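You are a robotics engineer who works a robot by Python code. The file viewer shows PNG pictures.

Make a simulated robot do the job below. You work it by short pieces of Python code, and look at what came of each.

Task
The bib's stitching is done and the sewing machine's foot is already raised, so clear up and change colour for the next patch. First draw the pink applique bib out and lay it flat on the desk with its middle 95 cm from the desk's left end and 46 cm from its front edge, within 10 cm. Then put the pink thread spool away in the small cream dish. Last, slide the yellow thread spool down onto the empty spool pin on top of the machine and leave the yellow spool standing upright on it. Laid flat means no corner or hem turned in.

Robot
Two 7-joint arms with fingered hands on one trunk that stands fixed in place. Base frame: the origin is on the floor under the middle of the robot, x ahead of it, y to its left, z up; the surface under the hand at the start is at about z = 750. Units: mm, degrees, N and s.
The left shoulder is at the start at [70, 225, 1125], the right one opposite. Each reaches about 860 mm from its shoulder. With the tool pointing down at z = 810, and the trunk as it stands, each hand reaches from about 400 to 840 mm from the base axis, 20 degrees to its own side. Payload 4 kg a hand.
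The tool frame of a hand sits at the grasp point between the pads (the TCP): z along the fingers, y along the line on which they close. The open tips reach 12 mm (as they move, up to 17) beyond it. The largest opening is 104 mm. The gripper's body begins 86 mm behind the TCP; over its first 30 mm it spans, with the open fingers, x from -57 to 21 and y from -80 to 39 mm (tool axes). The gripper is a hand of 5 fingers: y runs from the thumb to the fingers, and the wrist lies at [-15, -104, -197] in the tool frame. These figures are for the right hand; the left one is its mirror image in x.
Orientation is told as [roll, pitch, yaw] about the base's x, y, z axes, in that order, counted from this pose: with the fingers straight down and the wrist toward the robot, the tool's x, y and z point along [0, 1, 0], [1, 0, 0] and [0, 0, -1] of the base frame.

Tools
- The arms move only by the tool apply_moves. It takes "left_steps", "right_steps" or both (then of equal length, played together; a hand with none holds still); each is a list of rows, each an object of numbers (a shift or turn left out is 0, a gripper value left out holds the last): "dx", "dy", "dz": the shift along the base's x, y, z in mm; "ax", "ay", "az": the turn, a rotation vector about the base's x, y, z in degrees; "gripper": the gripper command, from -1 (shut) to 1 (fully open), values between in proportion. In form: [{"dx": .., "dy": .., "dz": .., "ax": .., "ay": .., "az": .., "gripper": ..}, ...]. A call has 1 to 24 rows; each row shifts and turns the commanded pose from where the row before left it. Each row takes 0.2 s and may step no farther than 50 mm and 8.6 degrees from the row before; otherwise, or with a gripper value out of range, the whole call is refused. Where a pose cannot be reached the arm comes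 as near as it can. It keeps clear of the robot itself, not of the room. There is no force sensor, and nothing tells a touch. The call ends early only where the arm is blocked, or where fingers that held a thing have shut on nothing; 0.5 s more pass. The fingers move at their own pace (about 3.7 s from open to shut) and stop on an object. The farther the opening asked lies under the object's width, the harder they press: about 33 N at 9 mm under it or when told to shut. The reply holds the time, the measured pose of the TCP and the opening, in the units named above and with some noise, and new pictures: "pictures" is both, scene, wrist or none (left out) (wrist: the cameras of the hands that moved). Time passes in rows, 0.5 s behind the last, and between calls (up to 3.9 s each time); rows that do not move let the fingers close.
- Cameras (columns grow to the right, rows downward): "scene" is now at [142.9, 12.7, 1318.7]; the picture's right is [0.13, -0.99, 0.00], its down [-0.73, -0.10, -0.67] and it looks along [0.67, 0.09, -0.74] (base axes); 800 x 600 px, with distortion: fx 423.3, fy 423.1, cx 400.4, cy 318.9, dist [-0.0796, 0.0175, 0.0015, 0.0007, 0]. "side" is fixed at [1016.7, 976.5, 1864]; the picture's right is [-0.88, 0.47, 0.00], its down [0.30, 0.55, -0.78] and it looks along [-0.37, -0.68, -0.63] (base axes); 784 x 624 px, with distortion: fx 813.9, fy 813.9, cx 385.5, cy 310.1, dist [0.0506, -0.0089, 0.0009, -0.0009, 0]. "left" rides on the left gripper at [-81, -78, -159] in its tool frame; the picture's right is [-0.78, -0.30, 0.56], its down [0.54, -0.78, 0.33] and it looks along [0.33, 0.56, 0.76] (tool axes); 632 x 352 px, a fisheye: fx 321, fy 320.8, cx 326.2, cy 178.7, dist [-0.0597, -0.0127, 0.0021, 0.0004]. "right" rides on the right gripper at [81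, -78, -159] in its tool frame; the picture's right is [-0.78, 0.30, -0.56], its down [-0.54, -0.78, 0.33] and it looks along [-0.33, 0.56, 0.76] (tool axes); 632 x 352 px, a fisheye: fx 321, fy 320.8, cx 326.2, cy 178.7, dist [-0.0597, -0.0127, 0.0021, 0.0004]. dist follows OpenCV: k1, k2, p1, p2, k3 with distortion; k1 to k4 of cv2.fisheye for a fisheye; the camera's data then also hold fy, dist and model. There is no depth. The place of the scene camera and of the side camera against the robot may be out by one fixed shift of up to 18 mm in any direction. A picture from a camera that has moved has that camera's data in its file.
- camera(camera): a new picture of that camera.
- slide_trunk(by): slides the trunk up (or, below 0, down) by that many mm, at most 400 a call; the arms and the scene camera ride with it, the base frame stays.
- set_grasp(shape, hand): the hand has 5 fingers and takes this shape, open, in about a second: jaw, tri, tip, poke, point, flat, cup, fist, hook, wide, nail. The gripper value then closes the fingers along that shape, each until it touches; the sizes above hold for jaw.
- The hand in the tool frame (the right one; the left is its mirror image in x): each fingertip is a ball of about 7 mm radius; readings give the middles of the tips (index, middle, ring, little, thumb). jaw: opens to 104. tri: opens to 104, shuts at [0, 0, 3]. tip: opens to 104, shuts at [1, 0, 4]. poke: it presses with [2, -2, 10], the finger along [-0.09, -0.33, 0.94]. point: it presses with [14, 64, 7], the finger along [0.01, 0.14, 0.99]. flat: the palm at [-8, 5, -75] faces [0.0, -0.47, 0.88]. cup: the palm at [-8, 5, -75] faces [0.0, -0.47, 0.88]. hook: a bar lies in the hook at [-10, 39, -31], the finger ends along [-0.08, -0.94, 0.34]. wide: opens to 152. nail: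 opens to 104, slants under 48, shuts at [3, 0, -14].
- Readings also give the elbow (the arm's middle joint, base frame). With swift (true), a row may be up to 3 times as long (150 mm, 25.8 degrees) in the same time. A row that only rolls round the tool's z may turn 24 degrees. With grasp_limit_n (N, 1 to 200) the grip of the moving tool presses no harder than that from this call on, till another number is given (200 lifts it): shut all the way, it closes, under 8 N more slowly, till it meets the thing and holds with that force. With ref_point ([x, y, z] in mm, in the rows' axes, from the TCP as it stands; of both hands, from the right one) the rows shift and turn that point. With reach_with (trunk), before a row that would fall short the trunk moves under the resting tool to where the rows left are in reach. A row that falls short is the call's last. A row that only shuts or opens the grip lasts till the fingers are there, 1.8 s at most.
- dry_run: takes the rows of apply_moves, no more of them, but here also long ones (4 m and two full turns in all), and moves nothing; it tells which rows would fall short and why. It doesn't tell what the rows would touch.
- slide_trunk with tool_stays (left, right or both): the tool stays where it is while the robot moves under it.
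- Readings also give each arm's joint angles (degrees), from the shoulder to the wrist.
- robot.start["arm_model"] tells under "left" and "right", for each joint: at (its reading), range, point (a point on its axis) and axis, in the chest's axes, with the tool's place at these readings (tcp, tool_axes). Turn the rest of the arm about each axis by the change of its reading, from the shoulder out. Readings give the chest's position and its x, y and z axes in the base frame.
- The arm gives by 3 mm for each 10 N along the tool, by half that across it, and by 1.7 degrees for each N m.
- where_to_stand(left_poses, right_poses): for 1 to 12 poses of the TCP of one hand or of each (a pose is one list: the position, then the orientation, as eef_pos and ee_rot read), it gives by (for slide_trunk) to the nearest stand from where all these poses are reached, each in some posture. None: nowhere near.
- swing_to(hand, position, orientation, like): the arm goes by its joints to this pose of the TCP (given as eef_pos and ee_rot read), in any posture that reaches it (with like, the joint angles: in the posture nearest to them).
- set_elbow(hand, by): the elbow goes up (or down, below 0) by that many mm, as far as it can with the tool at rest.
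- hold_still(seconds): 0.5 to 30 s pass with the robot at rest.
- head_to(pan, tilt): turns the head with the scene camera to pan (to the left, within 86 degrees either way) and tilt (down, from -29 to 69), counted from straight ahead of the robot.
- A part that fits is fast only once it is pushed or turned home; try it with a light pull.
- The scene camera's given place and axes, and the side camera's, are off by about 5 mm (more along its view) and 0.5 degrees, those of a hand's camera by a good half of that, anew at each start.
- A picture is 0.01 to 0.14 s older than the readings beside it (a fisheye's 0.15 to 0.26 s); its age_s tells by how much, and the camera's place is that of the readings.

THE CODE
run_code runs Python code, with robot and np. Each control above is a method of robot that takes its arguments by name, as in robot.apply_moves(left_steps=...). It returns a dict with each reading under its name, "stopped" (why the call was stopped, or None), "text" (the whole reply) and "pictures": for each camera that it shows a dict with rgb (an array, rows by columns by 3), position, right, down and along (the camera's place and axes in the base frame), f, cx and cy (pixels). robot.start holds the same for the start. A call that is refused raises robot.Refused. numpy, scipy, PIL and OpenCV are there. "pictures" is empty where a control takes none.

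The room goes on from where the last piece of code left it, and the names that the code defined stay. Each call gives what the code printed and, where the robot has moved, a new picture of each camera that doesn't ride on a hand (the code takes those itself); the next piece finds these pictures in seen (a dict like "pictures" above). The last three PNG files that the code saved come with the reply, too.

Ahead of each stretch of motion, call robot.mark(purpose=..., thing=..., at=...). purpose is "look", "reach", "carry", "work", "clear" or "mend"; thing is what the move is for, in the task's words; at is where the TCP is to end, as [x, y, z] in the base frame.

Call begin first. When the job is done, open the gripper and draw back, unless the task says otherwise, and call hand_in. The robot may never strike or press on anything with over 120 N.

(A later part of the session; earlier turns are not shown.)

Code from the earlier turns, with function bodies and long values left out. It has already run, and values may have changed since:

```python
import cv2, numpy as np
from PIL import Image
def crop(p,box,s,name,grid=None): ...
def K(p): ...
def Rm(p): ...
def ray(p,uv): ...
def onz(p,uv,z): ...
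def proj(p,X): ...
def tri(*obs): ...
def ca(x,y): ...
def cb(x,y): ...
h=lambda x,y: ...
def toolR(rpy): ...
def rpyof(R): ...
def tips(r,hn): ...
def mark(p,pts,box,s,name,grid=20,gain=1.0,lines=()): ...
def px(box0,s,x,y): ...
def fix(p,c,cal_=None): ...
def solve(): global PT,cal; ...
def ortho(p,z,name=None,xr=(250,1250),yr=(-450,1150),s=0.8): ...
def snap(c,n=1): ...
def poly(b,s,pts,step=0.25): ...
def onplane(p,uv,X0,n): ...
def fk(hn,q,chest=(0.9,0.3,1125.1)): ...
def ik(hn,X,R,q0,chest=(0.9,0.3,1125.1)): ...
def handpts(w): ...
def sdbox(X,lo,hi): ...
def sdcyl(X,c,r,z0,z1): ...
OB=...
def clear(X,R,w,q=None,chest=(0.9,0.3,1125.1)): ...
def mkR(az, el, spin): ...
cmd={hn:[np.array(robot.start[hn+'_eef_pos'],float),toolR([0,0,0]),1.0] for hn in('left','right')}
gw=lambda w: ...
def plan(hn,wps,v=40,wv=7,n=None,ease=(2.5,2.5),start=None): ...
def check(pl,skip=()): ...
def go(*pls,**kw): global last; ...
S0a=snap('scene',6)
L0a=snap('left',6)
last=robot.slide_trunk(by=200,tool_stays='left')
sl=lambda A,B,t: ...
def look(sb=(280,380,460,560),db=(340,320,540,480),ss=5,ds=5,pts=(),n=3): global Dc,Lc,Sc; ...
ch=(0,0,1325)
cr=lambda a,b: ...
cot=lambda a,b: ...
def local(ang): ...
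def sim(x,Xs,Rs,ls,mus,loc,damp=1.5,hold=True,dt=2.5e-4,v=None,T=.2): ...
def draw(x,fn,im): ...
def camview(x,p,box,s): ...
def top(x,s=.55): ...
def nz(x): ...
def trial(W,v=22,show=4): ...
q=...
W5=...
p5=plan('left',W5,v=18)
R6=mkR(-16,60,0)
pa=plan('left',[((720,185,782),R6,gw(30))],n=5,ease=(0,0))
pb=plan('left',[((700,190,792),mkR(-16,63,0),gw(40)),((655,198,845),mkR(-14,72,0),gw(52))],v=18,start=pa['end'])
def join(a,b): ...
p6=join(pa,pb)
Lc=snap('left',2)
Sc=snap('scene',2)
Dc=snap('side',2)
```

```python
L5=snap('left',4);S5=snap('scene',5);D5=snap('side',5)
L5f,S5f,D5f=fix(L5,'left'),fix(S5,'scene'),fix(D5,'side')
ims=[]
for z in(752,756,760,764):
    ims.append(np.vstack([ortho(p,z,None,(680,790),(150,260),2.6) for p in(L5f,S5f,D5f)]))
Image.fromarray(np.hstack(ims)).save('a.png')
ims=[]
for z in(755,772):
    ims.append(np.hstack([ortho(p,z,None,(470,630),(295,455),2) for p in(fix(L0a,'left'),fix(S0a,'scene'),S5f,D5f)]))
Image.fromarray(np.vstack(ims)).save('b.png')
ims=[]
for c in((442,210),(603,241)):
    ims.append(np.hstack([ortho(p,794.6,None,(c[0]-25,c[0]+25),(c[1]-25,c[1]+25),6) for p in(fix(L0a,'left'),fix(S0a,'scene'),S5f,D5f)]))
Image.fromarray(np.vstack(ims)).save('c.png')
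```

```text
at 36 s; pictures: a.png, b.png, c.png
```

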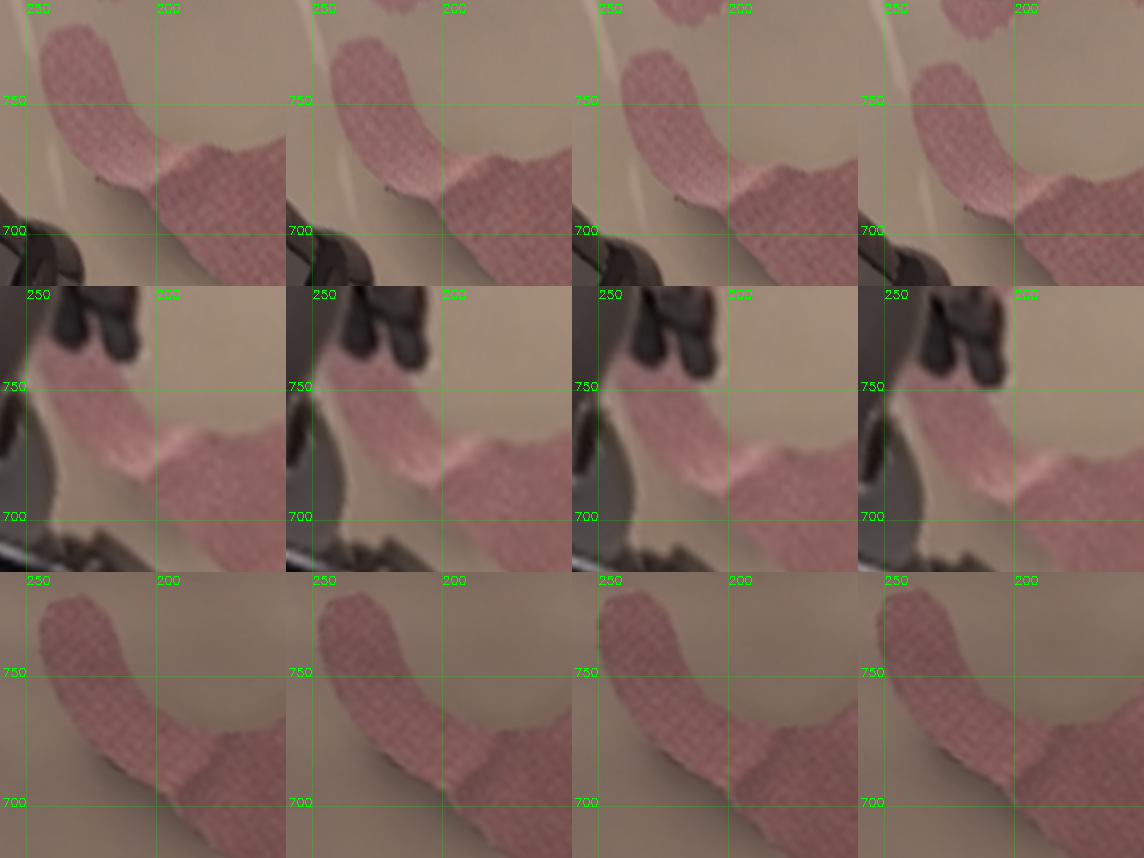

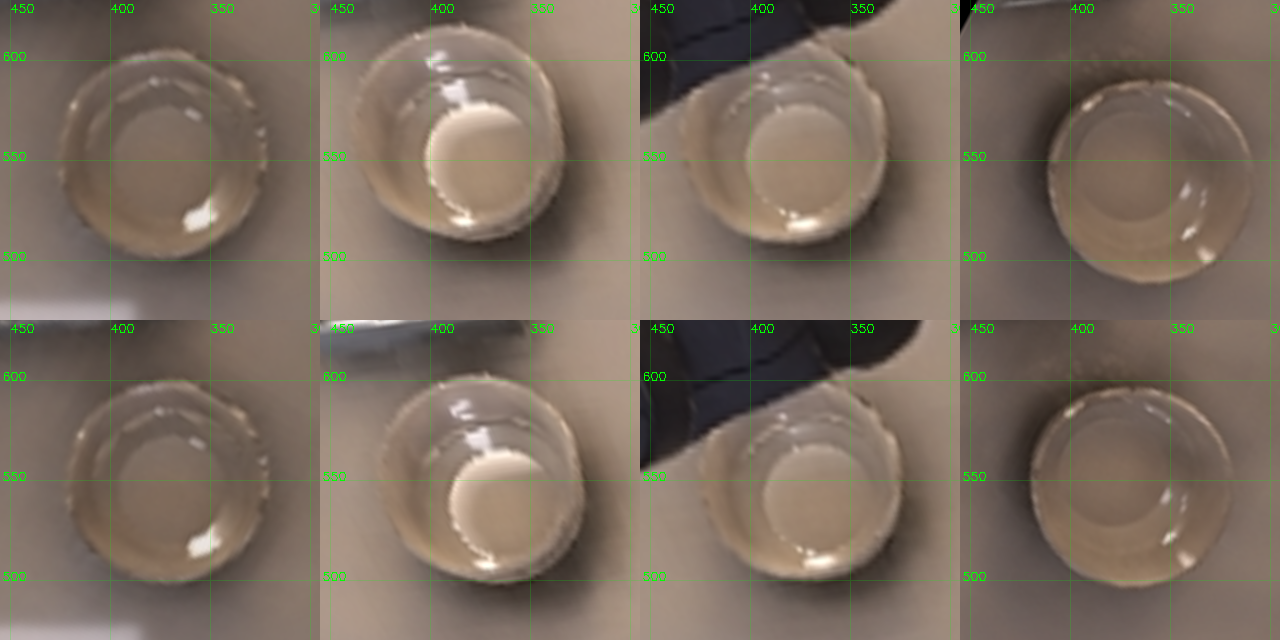

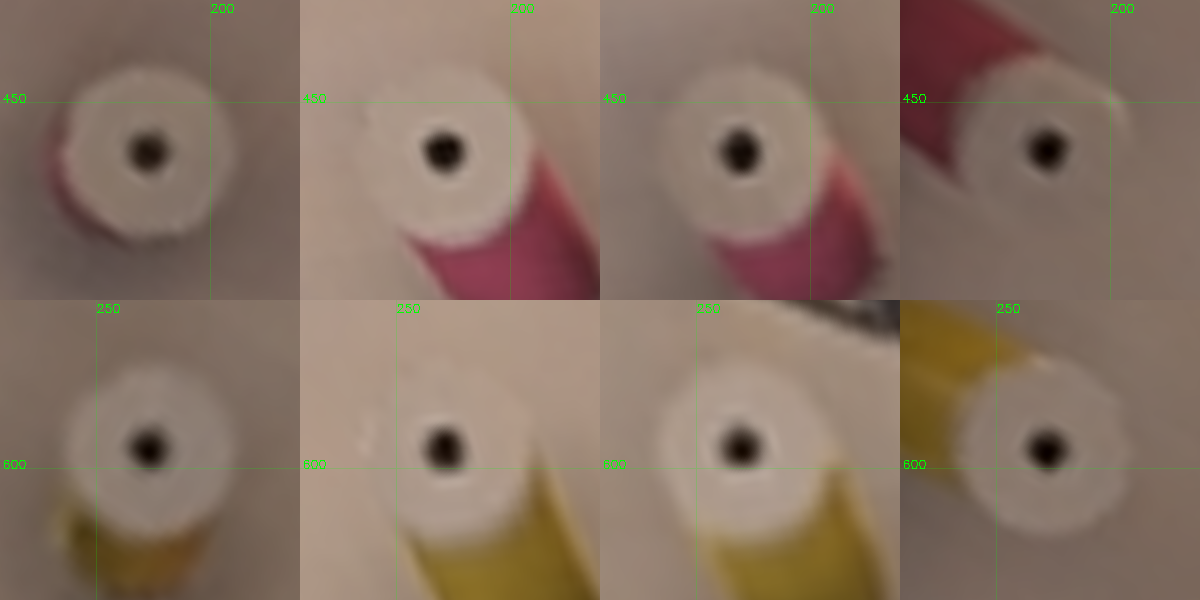

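```python
cmd['left'][0]=cmd['left'][0]+[-.6,-1.6,1.6]
RP=mkR(-5,90,0);GP=np.array([441.9,210.5,783])-2*RP[:,0]
p7=plan('left',[((560,202,862),mkR(-10,82,0)),(GP+[18,-1,62],RP),(GP+[0,0,28],RP),(GP,RP)],v=28,ease=(2.5,6));check(p7)
t=robot.dry_run(left_steps=p7['rows'])['text'];print(t)
if t.startswith('every'):
    robot.mark(purpose='reach',thing='pink thread spool',at=GP.tolist())
    go(p7);print(last['left_fingertips'])
    look(sb=(240,380,400,520),db=(410,380,550,500),ss=5,ds=6,pts=[PT['pink'],PT['yel'],PT['pink']-[0,0,43]],n=3)
```

```text
14 rows; max 29.6 3.0 {'bed': (95, 14), 'head': (78, 5), 'desk': (22, 14), 'pink': (12, 12), 'yel': (40, 0), 'dish': (87, 14), 'lamp': (210, 0), 'stand': (172, 0)}
every row is in reach
left fingertips at the last pose, as now bent (base frame): [[474.0, 200.0, 779.0], [476.0, 217.0, 779.0], [477.0, 234.0, 783.0], [480.0, 249.0, 795.0], [408.0, 213.0, 780.0]]
left cmd [441.73 208.51 783.  ] [ 0.  0. -5.] 
  is [441.8, 207.7, 782.2] [-0.1, 0.1, -5.2] w 51.3 q [44.1, 49.4, -98.1, 101.4, 1.0, -48.5, 90.6] elbow [230.7, 463.6, 1158.2]
stopped None t 38.7 chest [-0.4, 1.2, 1323.5]
[[-6.0, 32.9, 3.7], [10.7, 33.0, 4.2], [28.1, 32.5, 0.1], [42.9, 34.6, -11.2], [0.5, -34.6, 2.7]]
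at 39 s; pictures: scene, side, a.png, b.png, c.png
```

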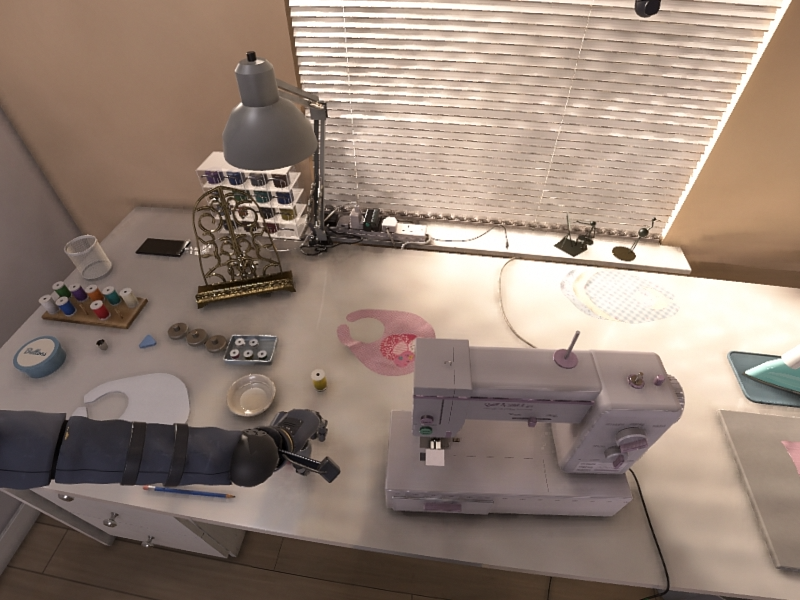

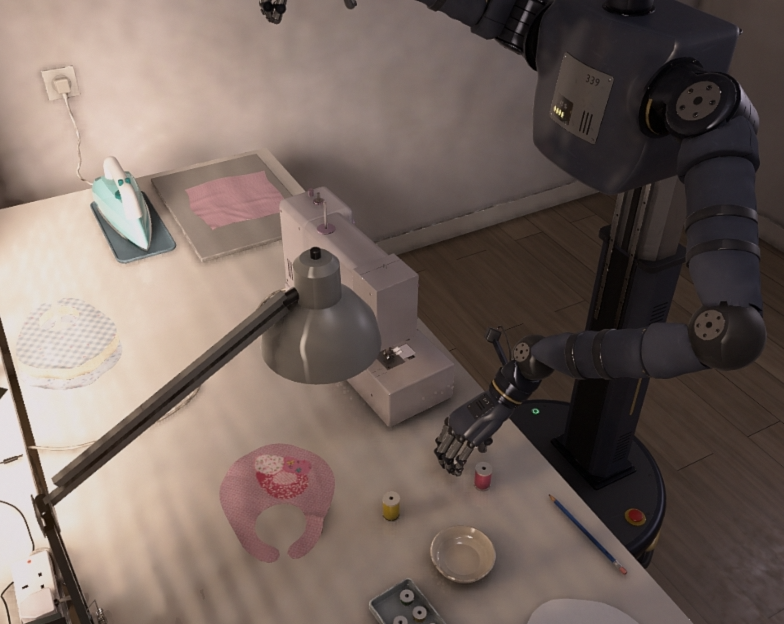

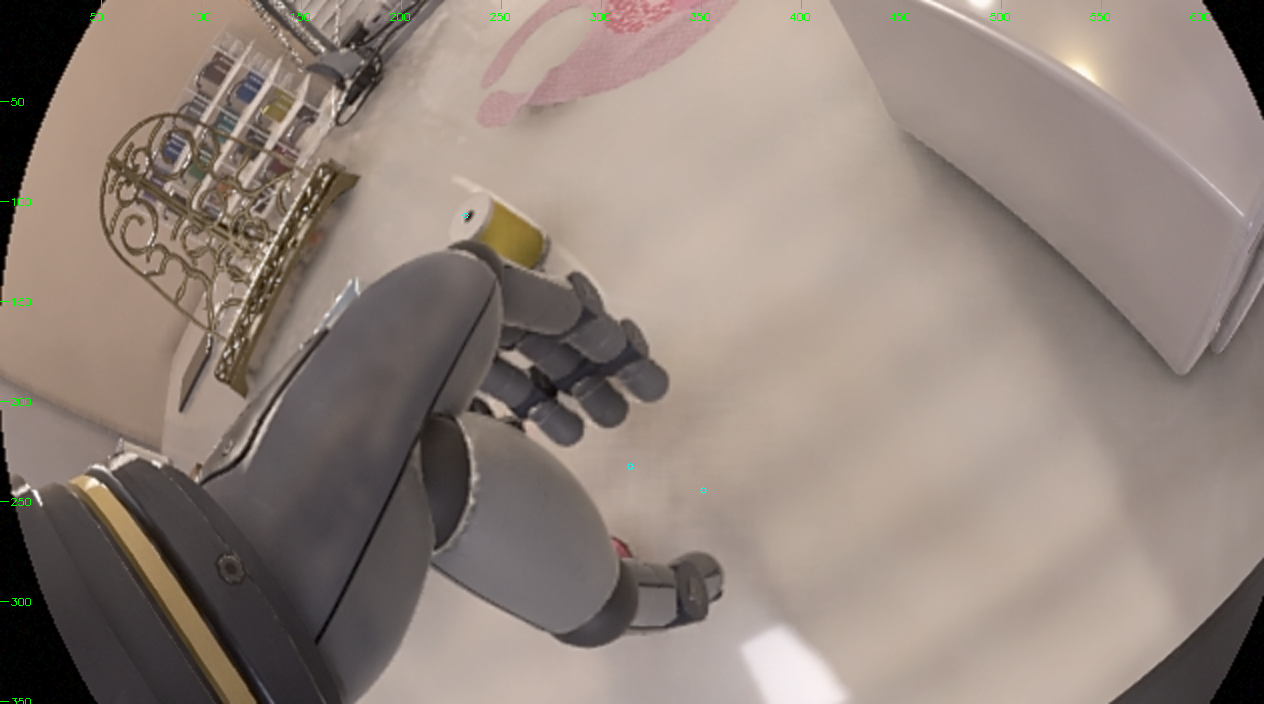

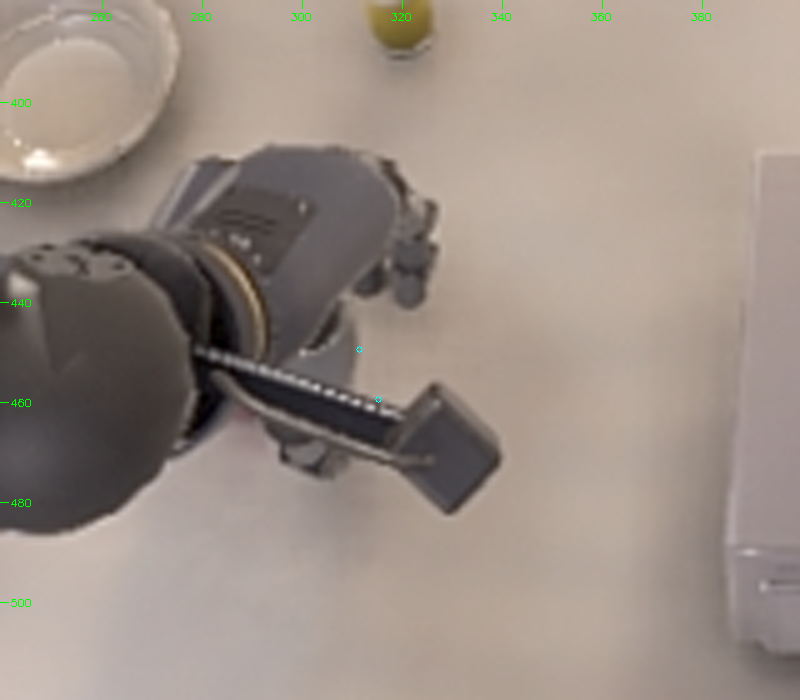

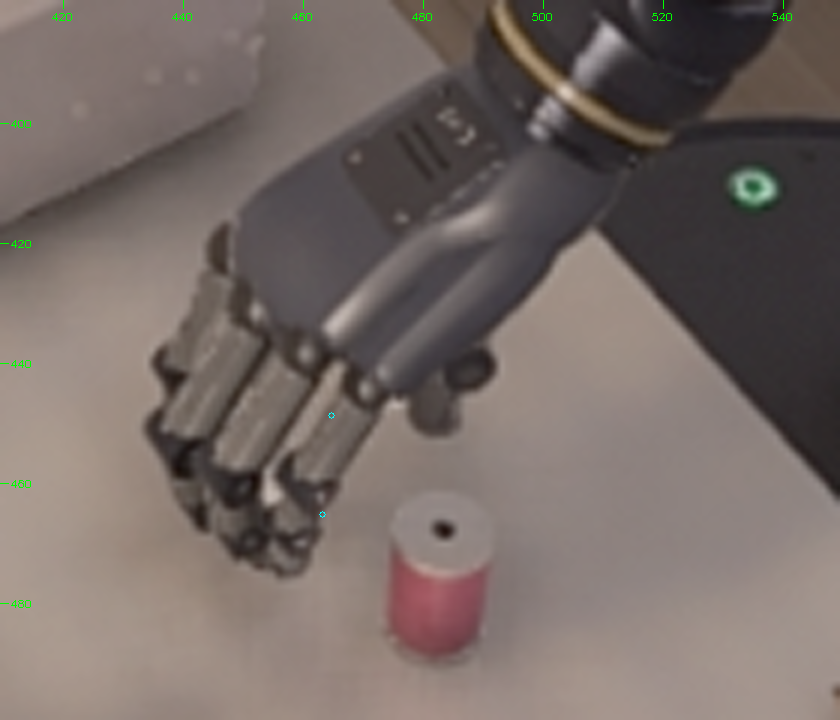

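```python
print(last['text'])
print(p7['X'])
Dcf=fix(Dc,'side')
print(onz(Dcf,px((410,380),6,444,529),794.6))
for r in p7['rows']: print(r)
D6=snap('side',3);R6c=snap('right',3)
mark(fix(D6,'side'),[],(410,380,550,500),6,'a.png',gain=1.5)
mark(fix(R6c,'right'),[PT['pink'],PT['yel']],(0,0,632,352),2,'b.png',gain=1.3,grid=50)
```

```text
clock: 38.7
left_eef_pos: [441.8, 207.7, 782.2]
left_ee_rot: [-0.1, 0.1, -5.2]
left_gripper_width: 51.3
left_shape: jaw
left_fingertips: [[-6.0, 32.9, 3.7], [10.7, 33.0, 4.2], [28.1, 32.5, 0.1], [42.9, 34.6, -11.2], [0.5, -34.6, 2.7]]
left_joint angles: [44.1, 49.4, -98.1, 101.4, 1.0, -48.5, 90.6]
left_elbow: [230.7, 463.6, 1158.2]
right_eef_pos: [543.3, -110.7, 1458.1]
right_ee_rot: [0.0, 0.0, 0.0]
right_gripper_width: 103.8
right_shape: jaw
right_fingertips: [[6.5, 58.0, 2.1], [-11.0, 58.9, 3.7], [-28.1, 59.0, 0.2], [-43.4, 57.3, -19.2], [-0.4, -58.6, 2.0]]
right_joint angles: [115.5, 25.6, -64.4, 83.4, -103.3, 108.9, -126.7]
right_elbow: [342.0, -350.2, 1464.7]
left joints allow a turn about the tool's z of: [330.0, -140.0]
trunk travel left (down, up): [-820.0, 120.0]
chest position: [-0.4, 1.2, 1323.5]
chest axes: [[1.0, 0.0, -0.0001], [0.0, 1.0, -0.0001], [0.0001, 0.0001, 1.0]]
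head pan, tilt: [7.8, 47.8]
[[654.4  196.4  846.6 ]
 [649.09 196.73 848.27]
 [633.15 197.7  852.73]
 [606.59 199.29 858.22]
 [580.03 200.85 861.3 ]
 [553.33 202.38 861.92]
 [524.11 204.   860.  ]
 [494.83 205.6  855.69]
 [469.82 206.95 849.24]
 [453.2  207.87 839.15]
 [442.93 208.44 819.04]
 [441.73 208.51 803.53]
 [441.73 208.51 792.3 ]
 [441.73 208.51 785.35]
 [441.73 208.51 783.  ]]
[436.7  260.53 794.6 ]
{'dx': -5.313, 'dy': 0.326, 'dz': 1.675, 'ax': 0.117, 'ay': 0.55, 'az': 0.224, 'gripper': 0.0}
{'dx': -15.939, 'dy': 0.97, 'dz': 4.452, 'ax': 0.351, 'ay': 1.651, 'az': 0.673, 'gripper': 0.0}
{'dx': -26.56, 'dy': 1.592, 'dz': 5.498, 'ax': 0.585, 'ay': 2.752, 'az': 1.122, 'gripper': 0.0}
{'dx': -26.554, 'dy': 1.559, 'dz': 3.074, 'ax': 0.585, 'ay': 2.752, 'az': 1.122, 'gripper': 0.0}
{'dx': -26.702, 'dy': 1.531, 'dz': 0.621, 'ax': 0.507, 'ay': 2.593, 'az': 1.17, 'gripper': 0.0}
{'dx': -29.223, 'dy': 1.623, 'dz': -1.921, 'ax': 0.276, 'ay': 2.1, 'az': 1.321, 'gripper': 0.0}
{'dx': -29.279, 'dy': 1.595, 'dz': -4.306, 'ax': 0.276, 'ay': 2.1, 'az': 1.321, 'gripper': 0.0}
{'dx': -25.007, 'dy': 1.357, 'dz': -6.453, 'ax': 0.276, 'ay': 2.1, 'az': 1.321, 'gripper': 0.0}
{'dx': -16.619, 'dy': 0.916, 'dz': -10.094, 'ax': 0.147, 'ay': 1.12, 'az': 0.705, 'gripper': 0.0}
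{'dx': -10.278, 'dy': 0.571, 'dz': -20.102, 'ax': 0.0, 'ay': 0.0, 'az': 0.0, 'gripper': 0.0}
{'dx': -1.2, 'dy': 0.067, 'dz': -15.513, 'ax': 0.0, 'ay': 0.0, 'az': 0.0, 'gripper': 0.0}
{'dx': 0.0, 'dy': 0.0, 'dz': -11.228, 'ax': 0.0, 'ay': 0.0, 'az': 0.0, 'gripper': 0.0}
{'dx': 0.0, 'dy': 0.0, 'dz': -6.954, 'ax': 0.0, 'ay': 0.0, 'az': 0.0, 'gripper': 0.0}
{'dx': 0.0, 'dy': 0.0, 'dz': -2.349, 'ax': 0.0, 'ay': 0.0, 'az': 0.0, 'gripper': 0.0}
at 39 s; pictures: a.png, b.png
```

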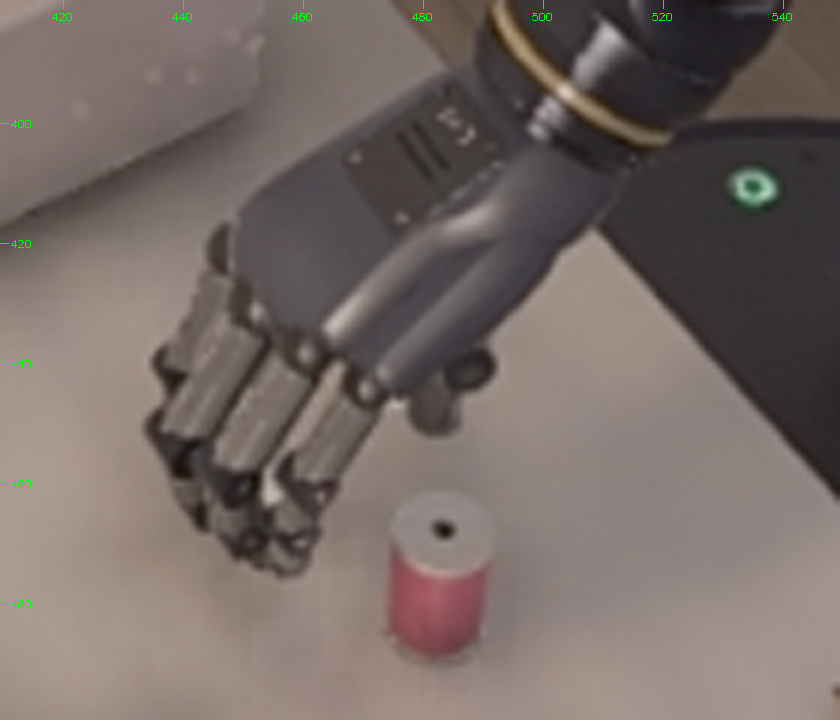

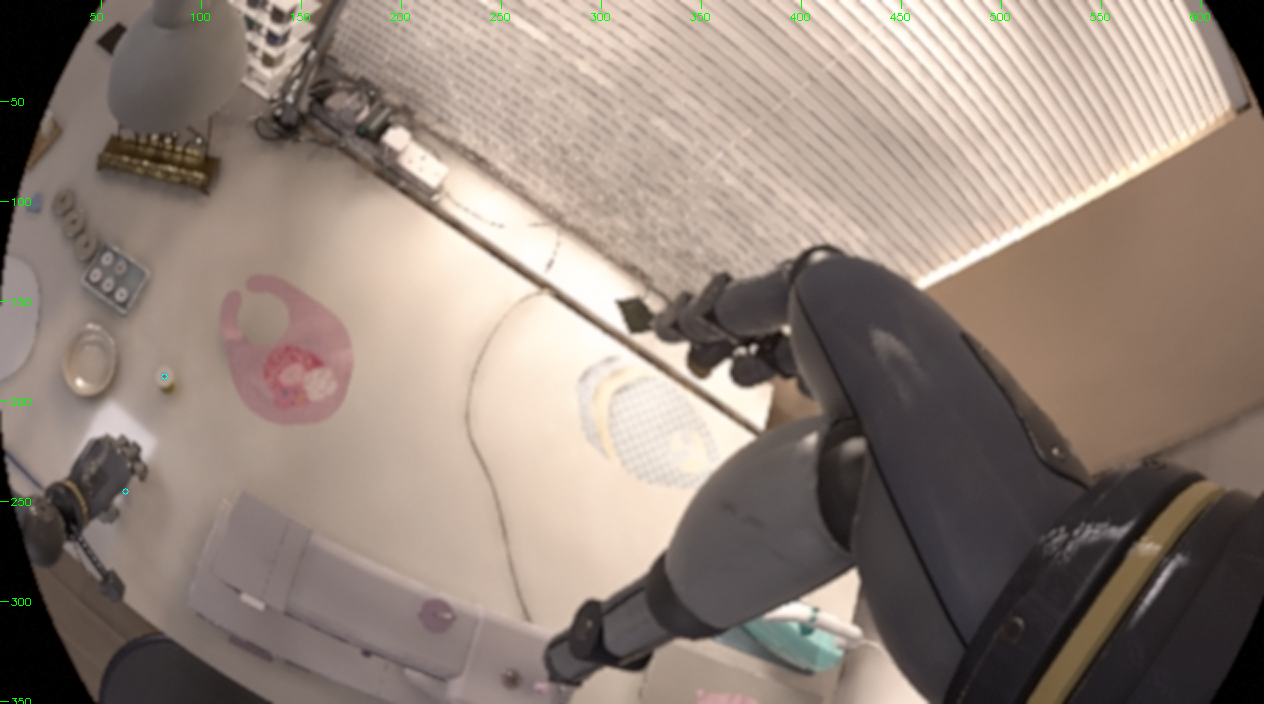

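```python
pk=np.array([436.7,260.3,794.6]);OB['pink']=lambda X:sdcyl(X,pk[:2],14.5,750,795)
GP=np.array([pk[0],pk[1],783])-1.5*RP[:,0]
p8=plan('left',[((436,226,783),RP),(GP,RP)],v=14);check(p8)
robot.mark(purpose='mend',thing='pink thread spool',at=GP.tolist())
go(p8)
look(sb=(200,380,360,520),db=(420,400,560,520),ss=5,ds=6,pts=[pk,PT['yel'],pk-[0,0,43]],n=3)
```

```text
7 rows; max 11.2 0.0 {'bed': (95, 0), 'head': (93, 0), 'desk': (22, 0), 'pink': (12, 5), 'yel': (98, 0), 'dish': (52, 7), 'lamp': (345, 0), 'stand': (311, 7)}
left cmd [436.57 258.81 783.  ] [ 0.  0. -5.] 
  is [436.3, 259.0, 781.7] [-0.1, 0.1, -5.2] w 51.3 q [44.0, 56.0, -98.7, 101.1, -0.7, -41.7, 91.3] elbow [206.0, 487.6, 1177.3]
stopped None t 40.5 chest [0.3, -0.1, 1323.8]
at 41 s; pictures: scene, side, a.png, b.png, c.png
```

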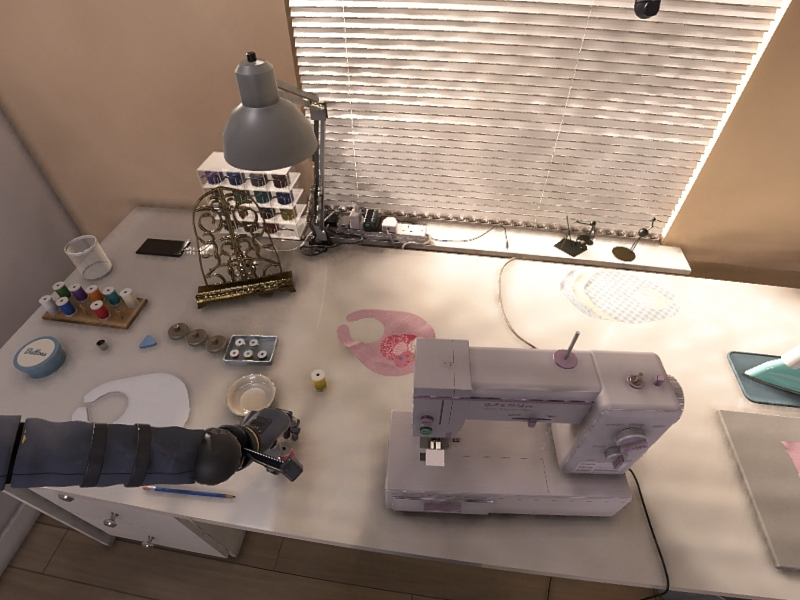

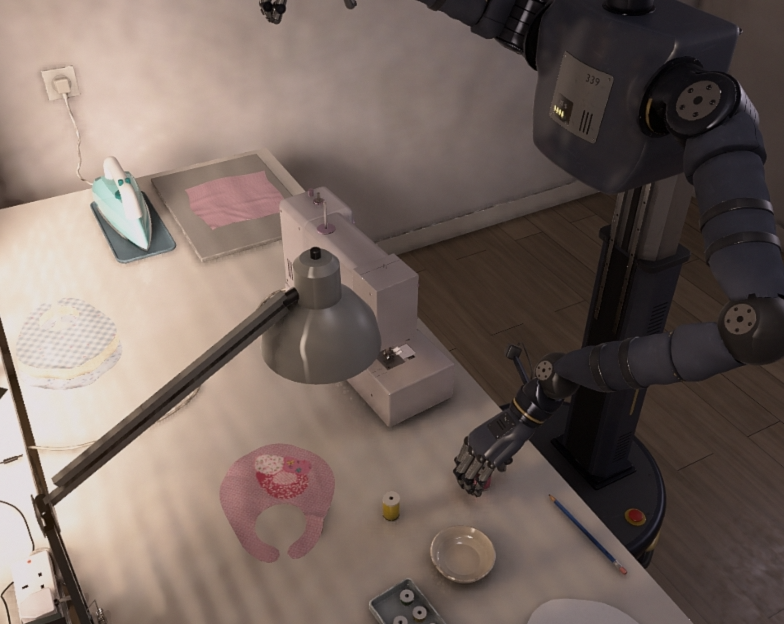

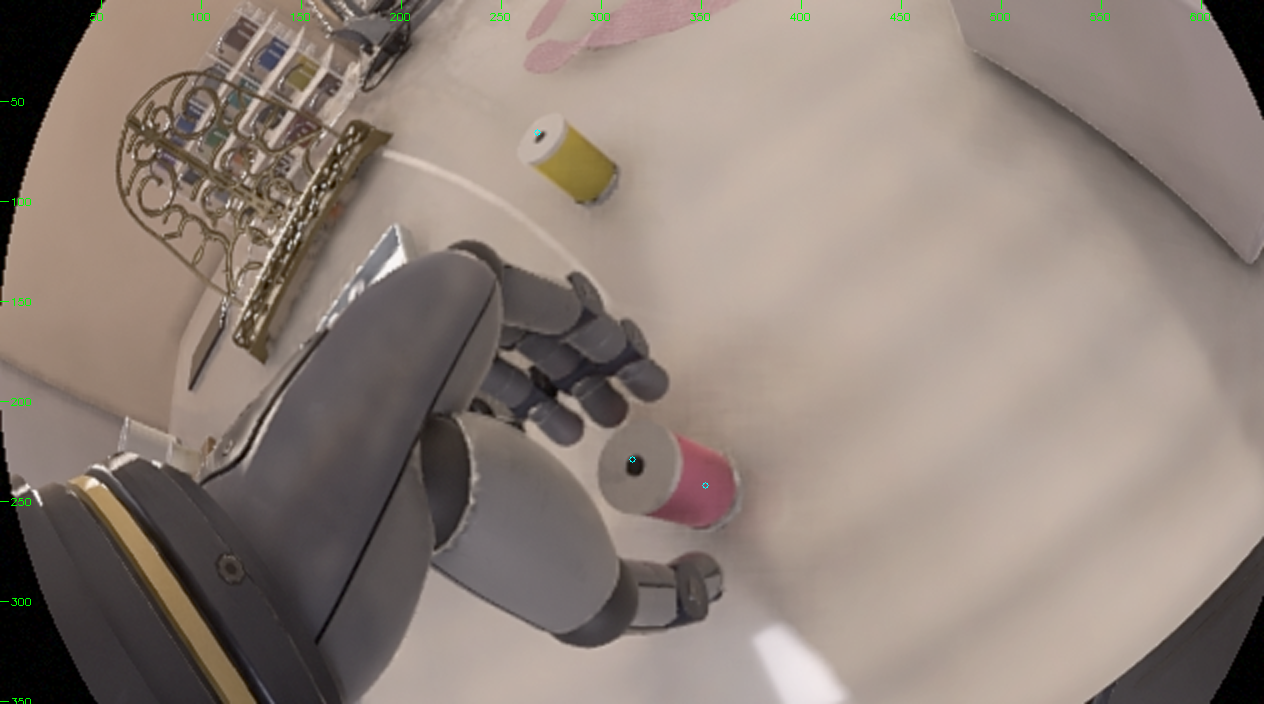

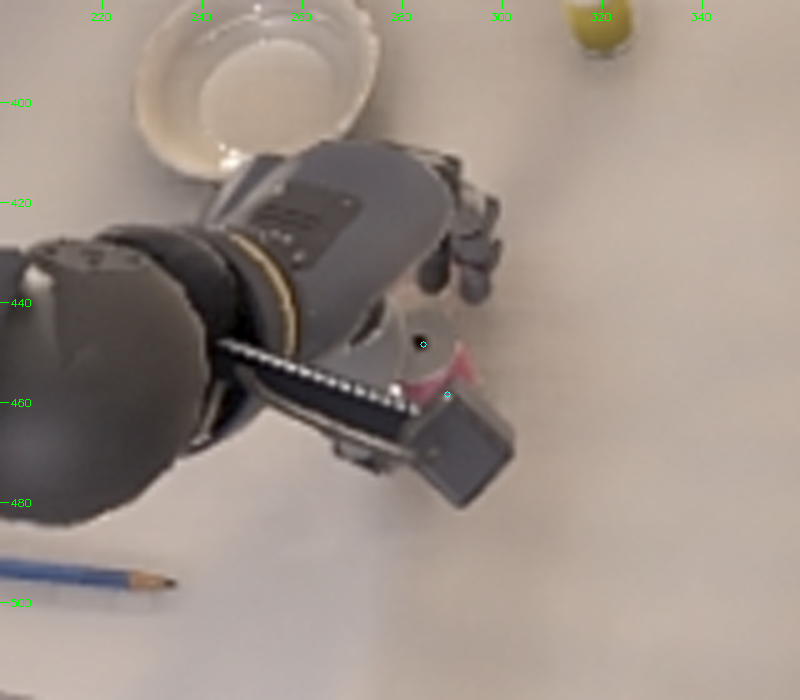

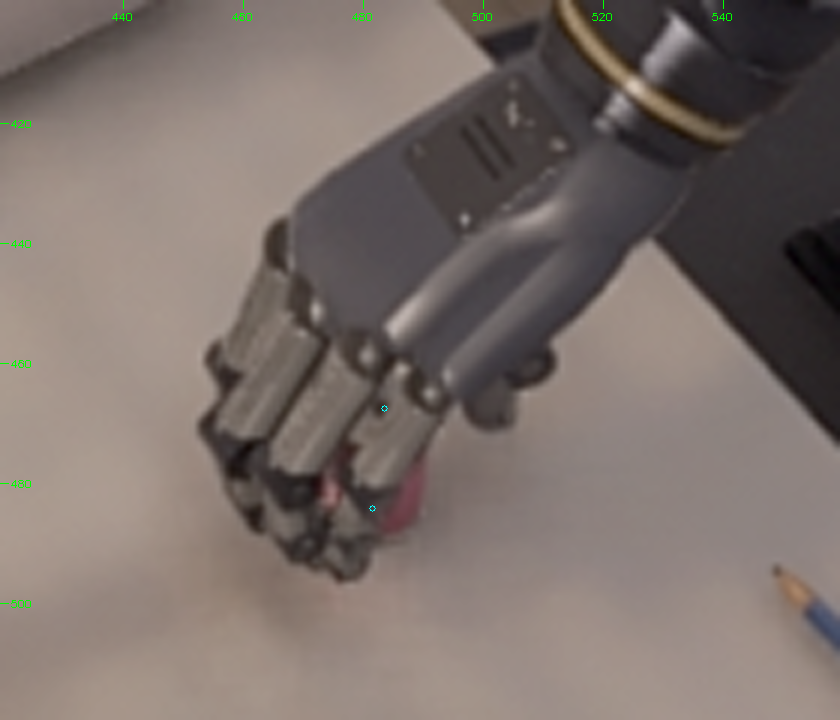

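```python
L8,S8,r8=Lc,Sc,last
robot.mark(purpose='reach',thing='pink thread spool',at=GP.tolist())
last=robot.apply_moves(left_steps=[{'gripper':-1}],grasp_limit_n=12);cmd['left'][2]=-1
print(last['left_eef_pos'],last['left_gripper_width'],last['left_fingertips'],last['stopped'])
L9=snap('left',3)
mark(L8,[],(270,160,400,320),5,'a.png',gain=1.4);mark(L9,[],(270,160,400,320),5,'b.png',gain=1.4)
```

```text
[436.2, 258.7, 782.0] 17.7 [[-7.0, 15.6, 5.4], [11.1, 13.8, 4.2], [28.9, 8.8, -0.5], [41.9, 10.8, -11.9], [0.2, -21.8, 2.0]] None
at 43 s; pictures: scene, side, a.png, b.png
```

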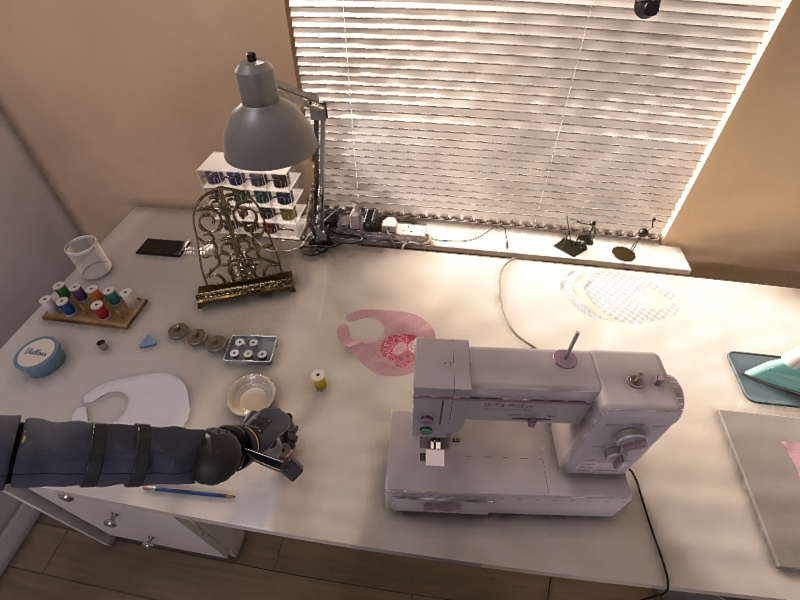

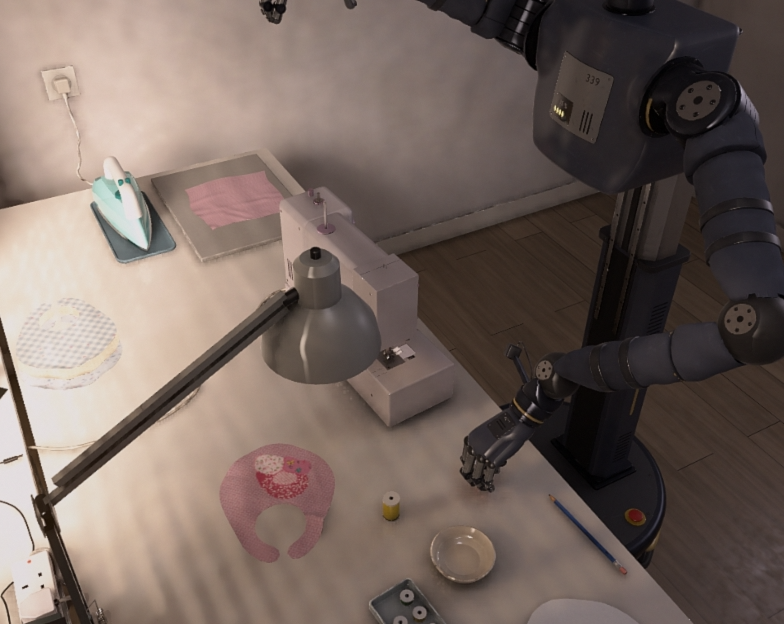

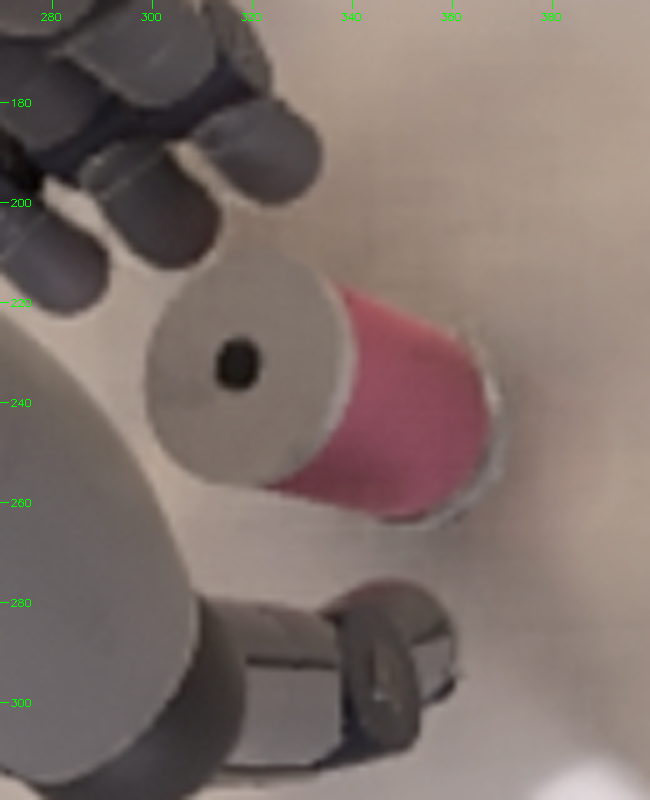

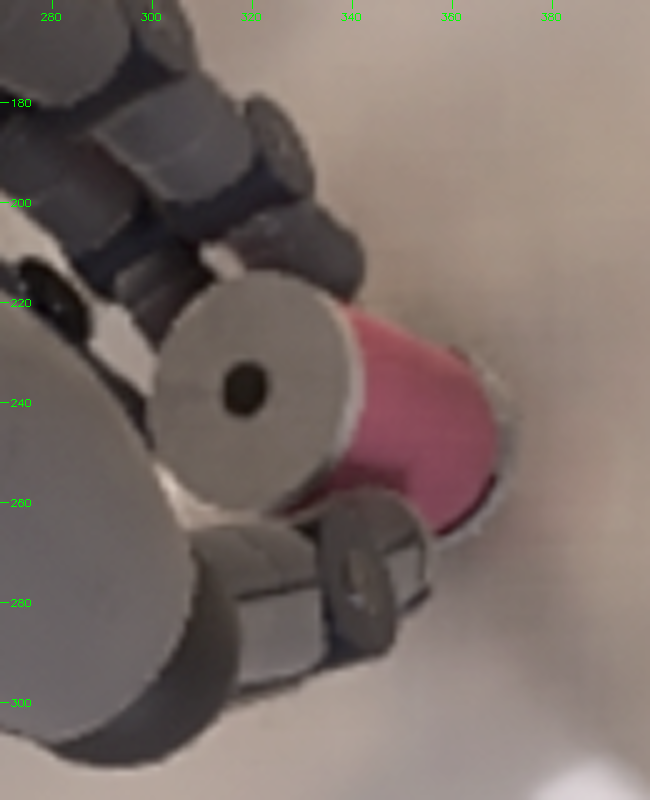

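```python
RD=mkR(0,90,0);DP=np.array([550,373,789.])-RD@[1.5,-2.5,0]
p9=plan('left',[(GP+[8,8,32],RP),(GP*.5+DP*.5+[0,0,50],sl(RP,RD,.5)),(DP+[0,0,28],RD)],v=24);check(p9)
robot.mark(purpose='carry',thing='pink thread spool',at=DP.tolist())
go(p9);print(last['left_fingertips'])
look(sb=(160,320,320,460),db=(400,470,540,600),ss=5,ds=6,pts=[(550,373,758),PT['yel']],n=3)
```

```text
11 rows; max 24.7 0.8 {'bed': (130, 0), 'head': (140, 0), 'desk': (21, 0), 'pink': (-15, 1), 'yel': (101, 7), 'dish': (33, 11), 'lamp': (246, 10), 'stand': (192, 11)}
left cmd [552.5 371.5 817. ] [0. 0. 0.] 
  is [552.6, 371.3, 817.5] [0.1, 0.0, 0.1] w 16.6 q [59.3, 56.5, -103.1, 80.4, 28.0, -24.5, 71.4] elbow [238.2, 491.5, 1216.4]
stopped None t 45.3 chest [0.3, 0.3, 1322.5]
[[-6.1, 14.4, 4.5], [11.0, 13.7, 3.3], [28.1, 7.1, -0.1], [43.2, 9.6, -12.2], [-0.6, -21.8, 3.1]]
at 45 s; pictures: scene, side, a.png, b.png, c.png
```

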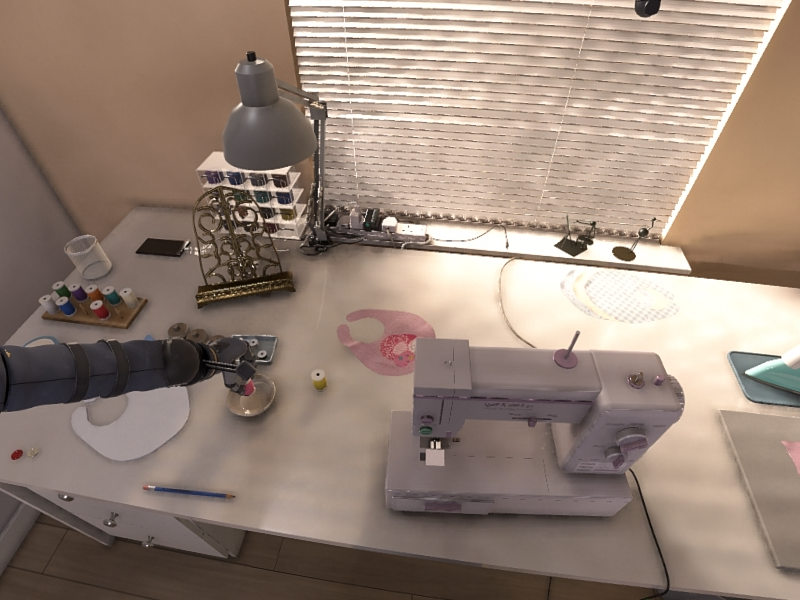

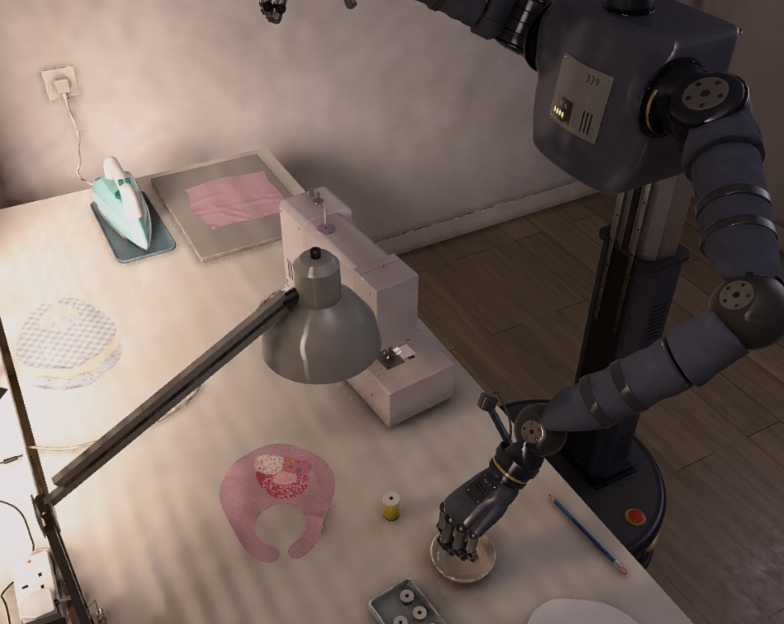

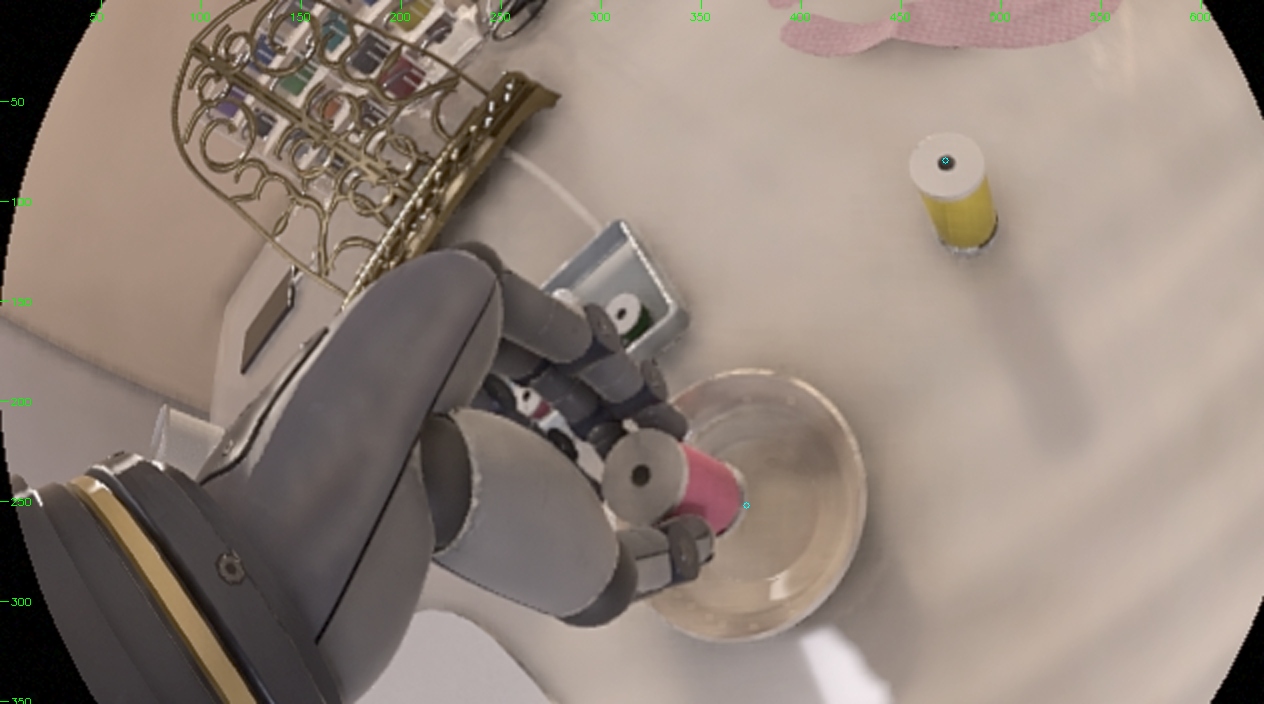

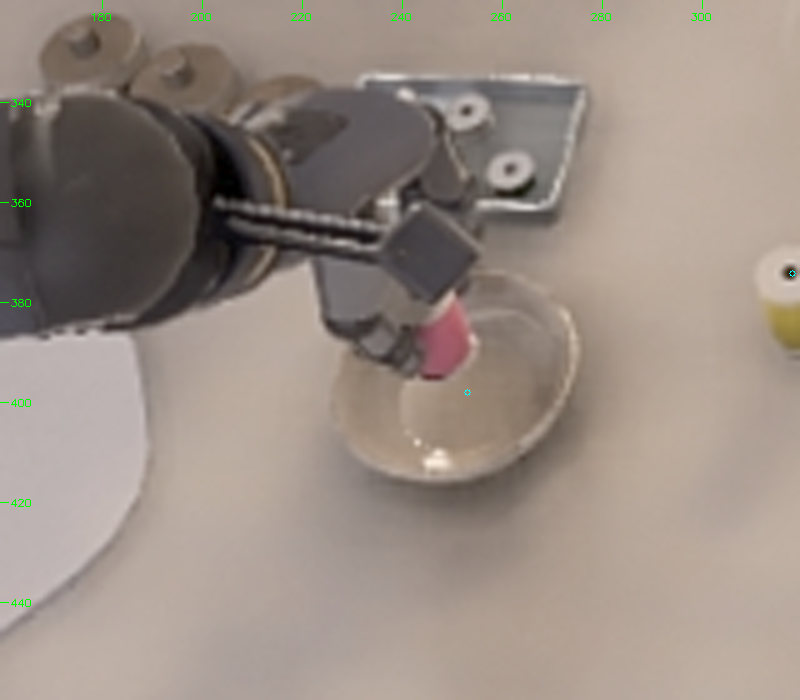

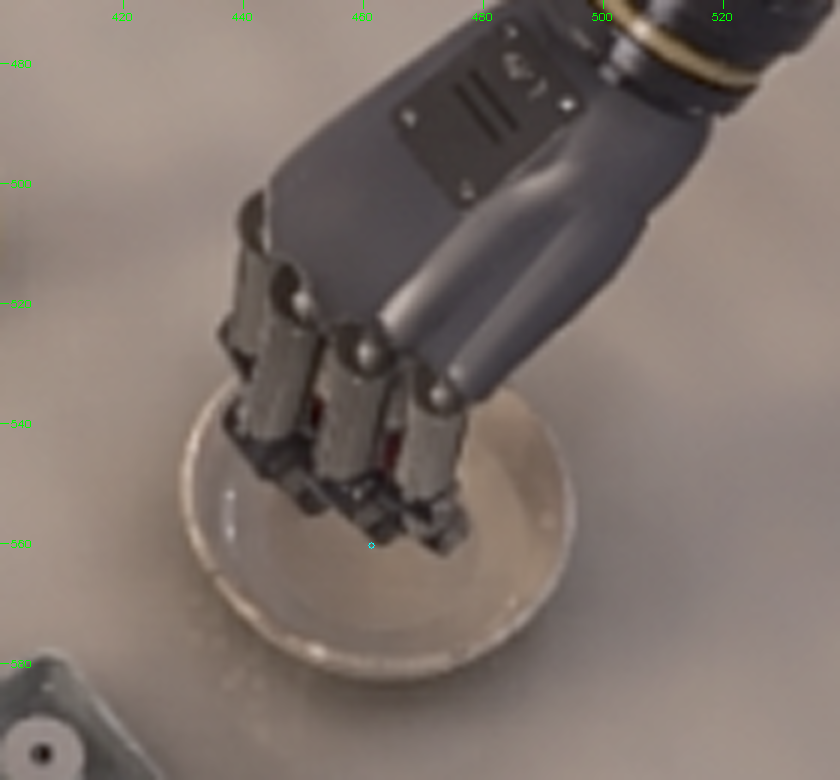

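```python
L10,S10,r10=Lc,Sc,last
for z in(753,756,759): print(z,[np.linalg.norm(onz(fix(L10,'left'),h(*u),z)[:2]-[550,373]).round(1) for u in[(818,510),(790,450),(790,562)]])
DP[2]=787
p10=plan('left',[(DP,RD)],n=5,ease=(1.5,4))
go(p10);print(last['left_fingertips'])
robot.mark(purpose='clear',thing='pink thread spool',at=(DP+[0,0,50]).tolist())
last=robot.apply_moves(left_steps=[{'gripper':gw(48)}]);cmd['left'][2]=gw(48)
print(last['left_eef_pos'],last['left_gripper_width'],last['left_fingertips'])
look(sb=(160,320,320,460),db=(400,470,540,600),ss=5,ds=6,pts=[(550,373,758),PT['yel']],n=3)
```

```text
753 [np.float64(27.6), np.float64(26.5), np.float64(27.6)]
756 [np.float64(28.7), np.float64(26.7), np.float64(28.5)]
759 [np.float64(29.9), np.float64(26.9), np.float64(29.5)]
left cmd [552.5 371.5 787. ] [0. 0. 0.] 
  is [553.0, 370.5, 790.1] [0.0, -0.2, 0.1] w 16.0 q [54.9, 53.3, -100.8, 74.8, 24.7, -22.0, 73.4] elbow [241.7, 476.2, 1198.7]
stopped None t 46.7 chest [-1.3, -0.4, 1323.8]
[[-6.3, 13.8, 4.9], [11.0, 13.7, 3.3], [28.1, 7.1, -0.1], [43.2, 9.6, -12.2], [0.5, -22.1, 2.6]]
[553.1, 370.8, 786.0] 47.2 [[-5.7, 32.1, 4.6], [10.9, 31.2, 3.7], [27.9, 30.9, -0.3], [42.6, 33.2, -11.9], [0.0, -32.7, 2.9]]
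at 48 s; pictures: scene, side, a.png, b.png, c.png
```

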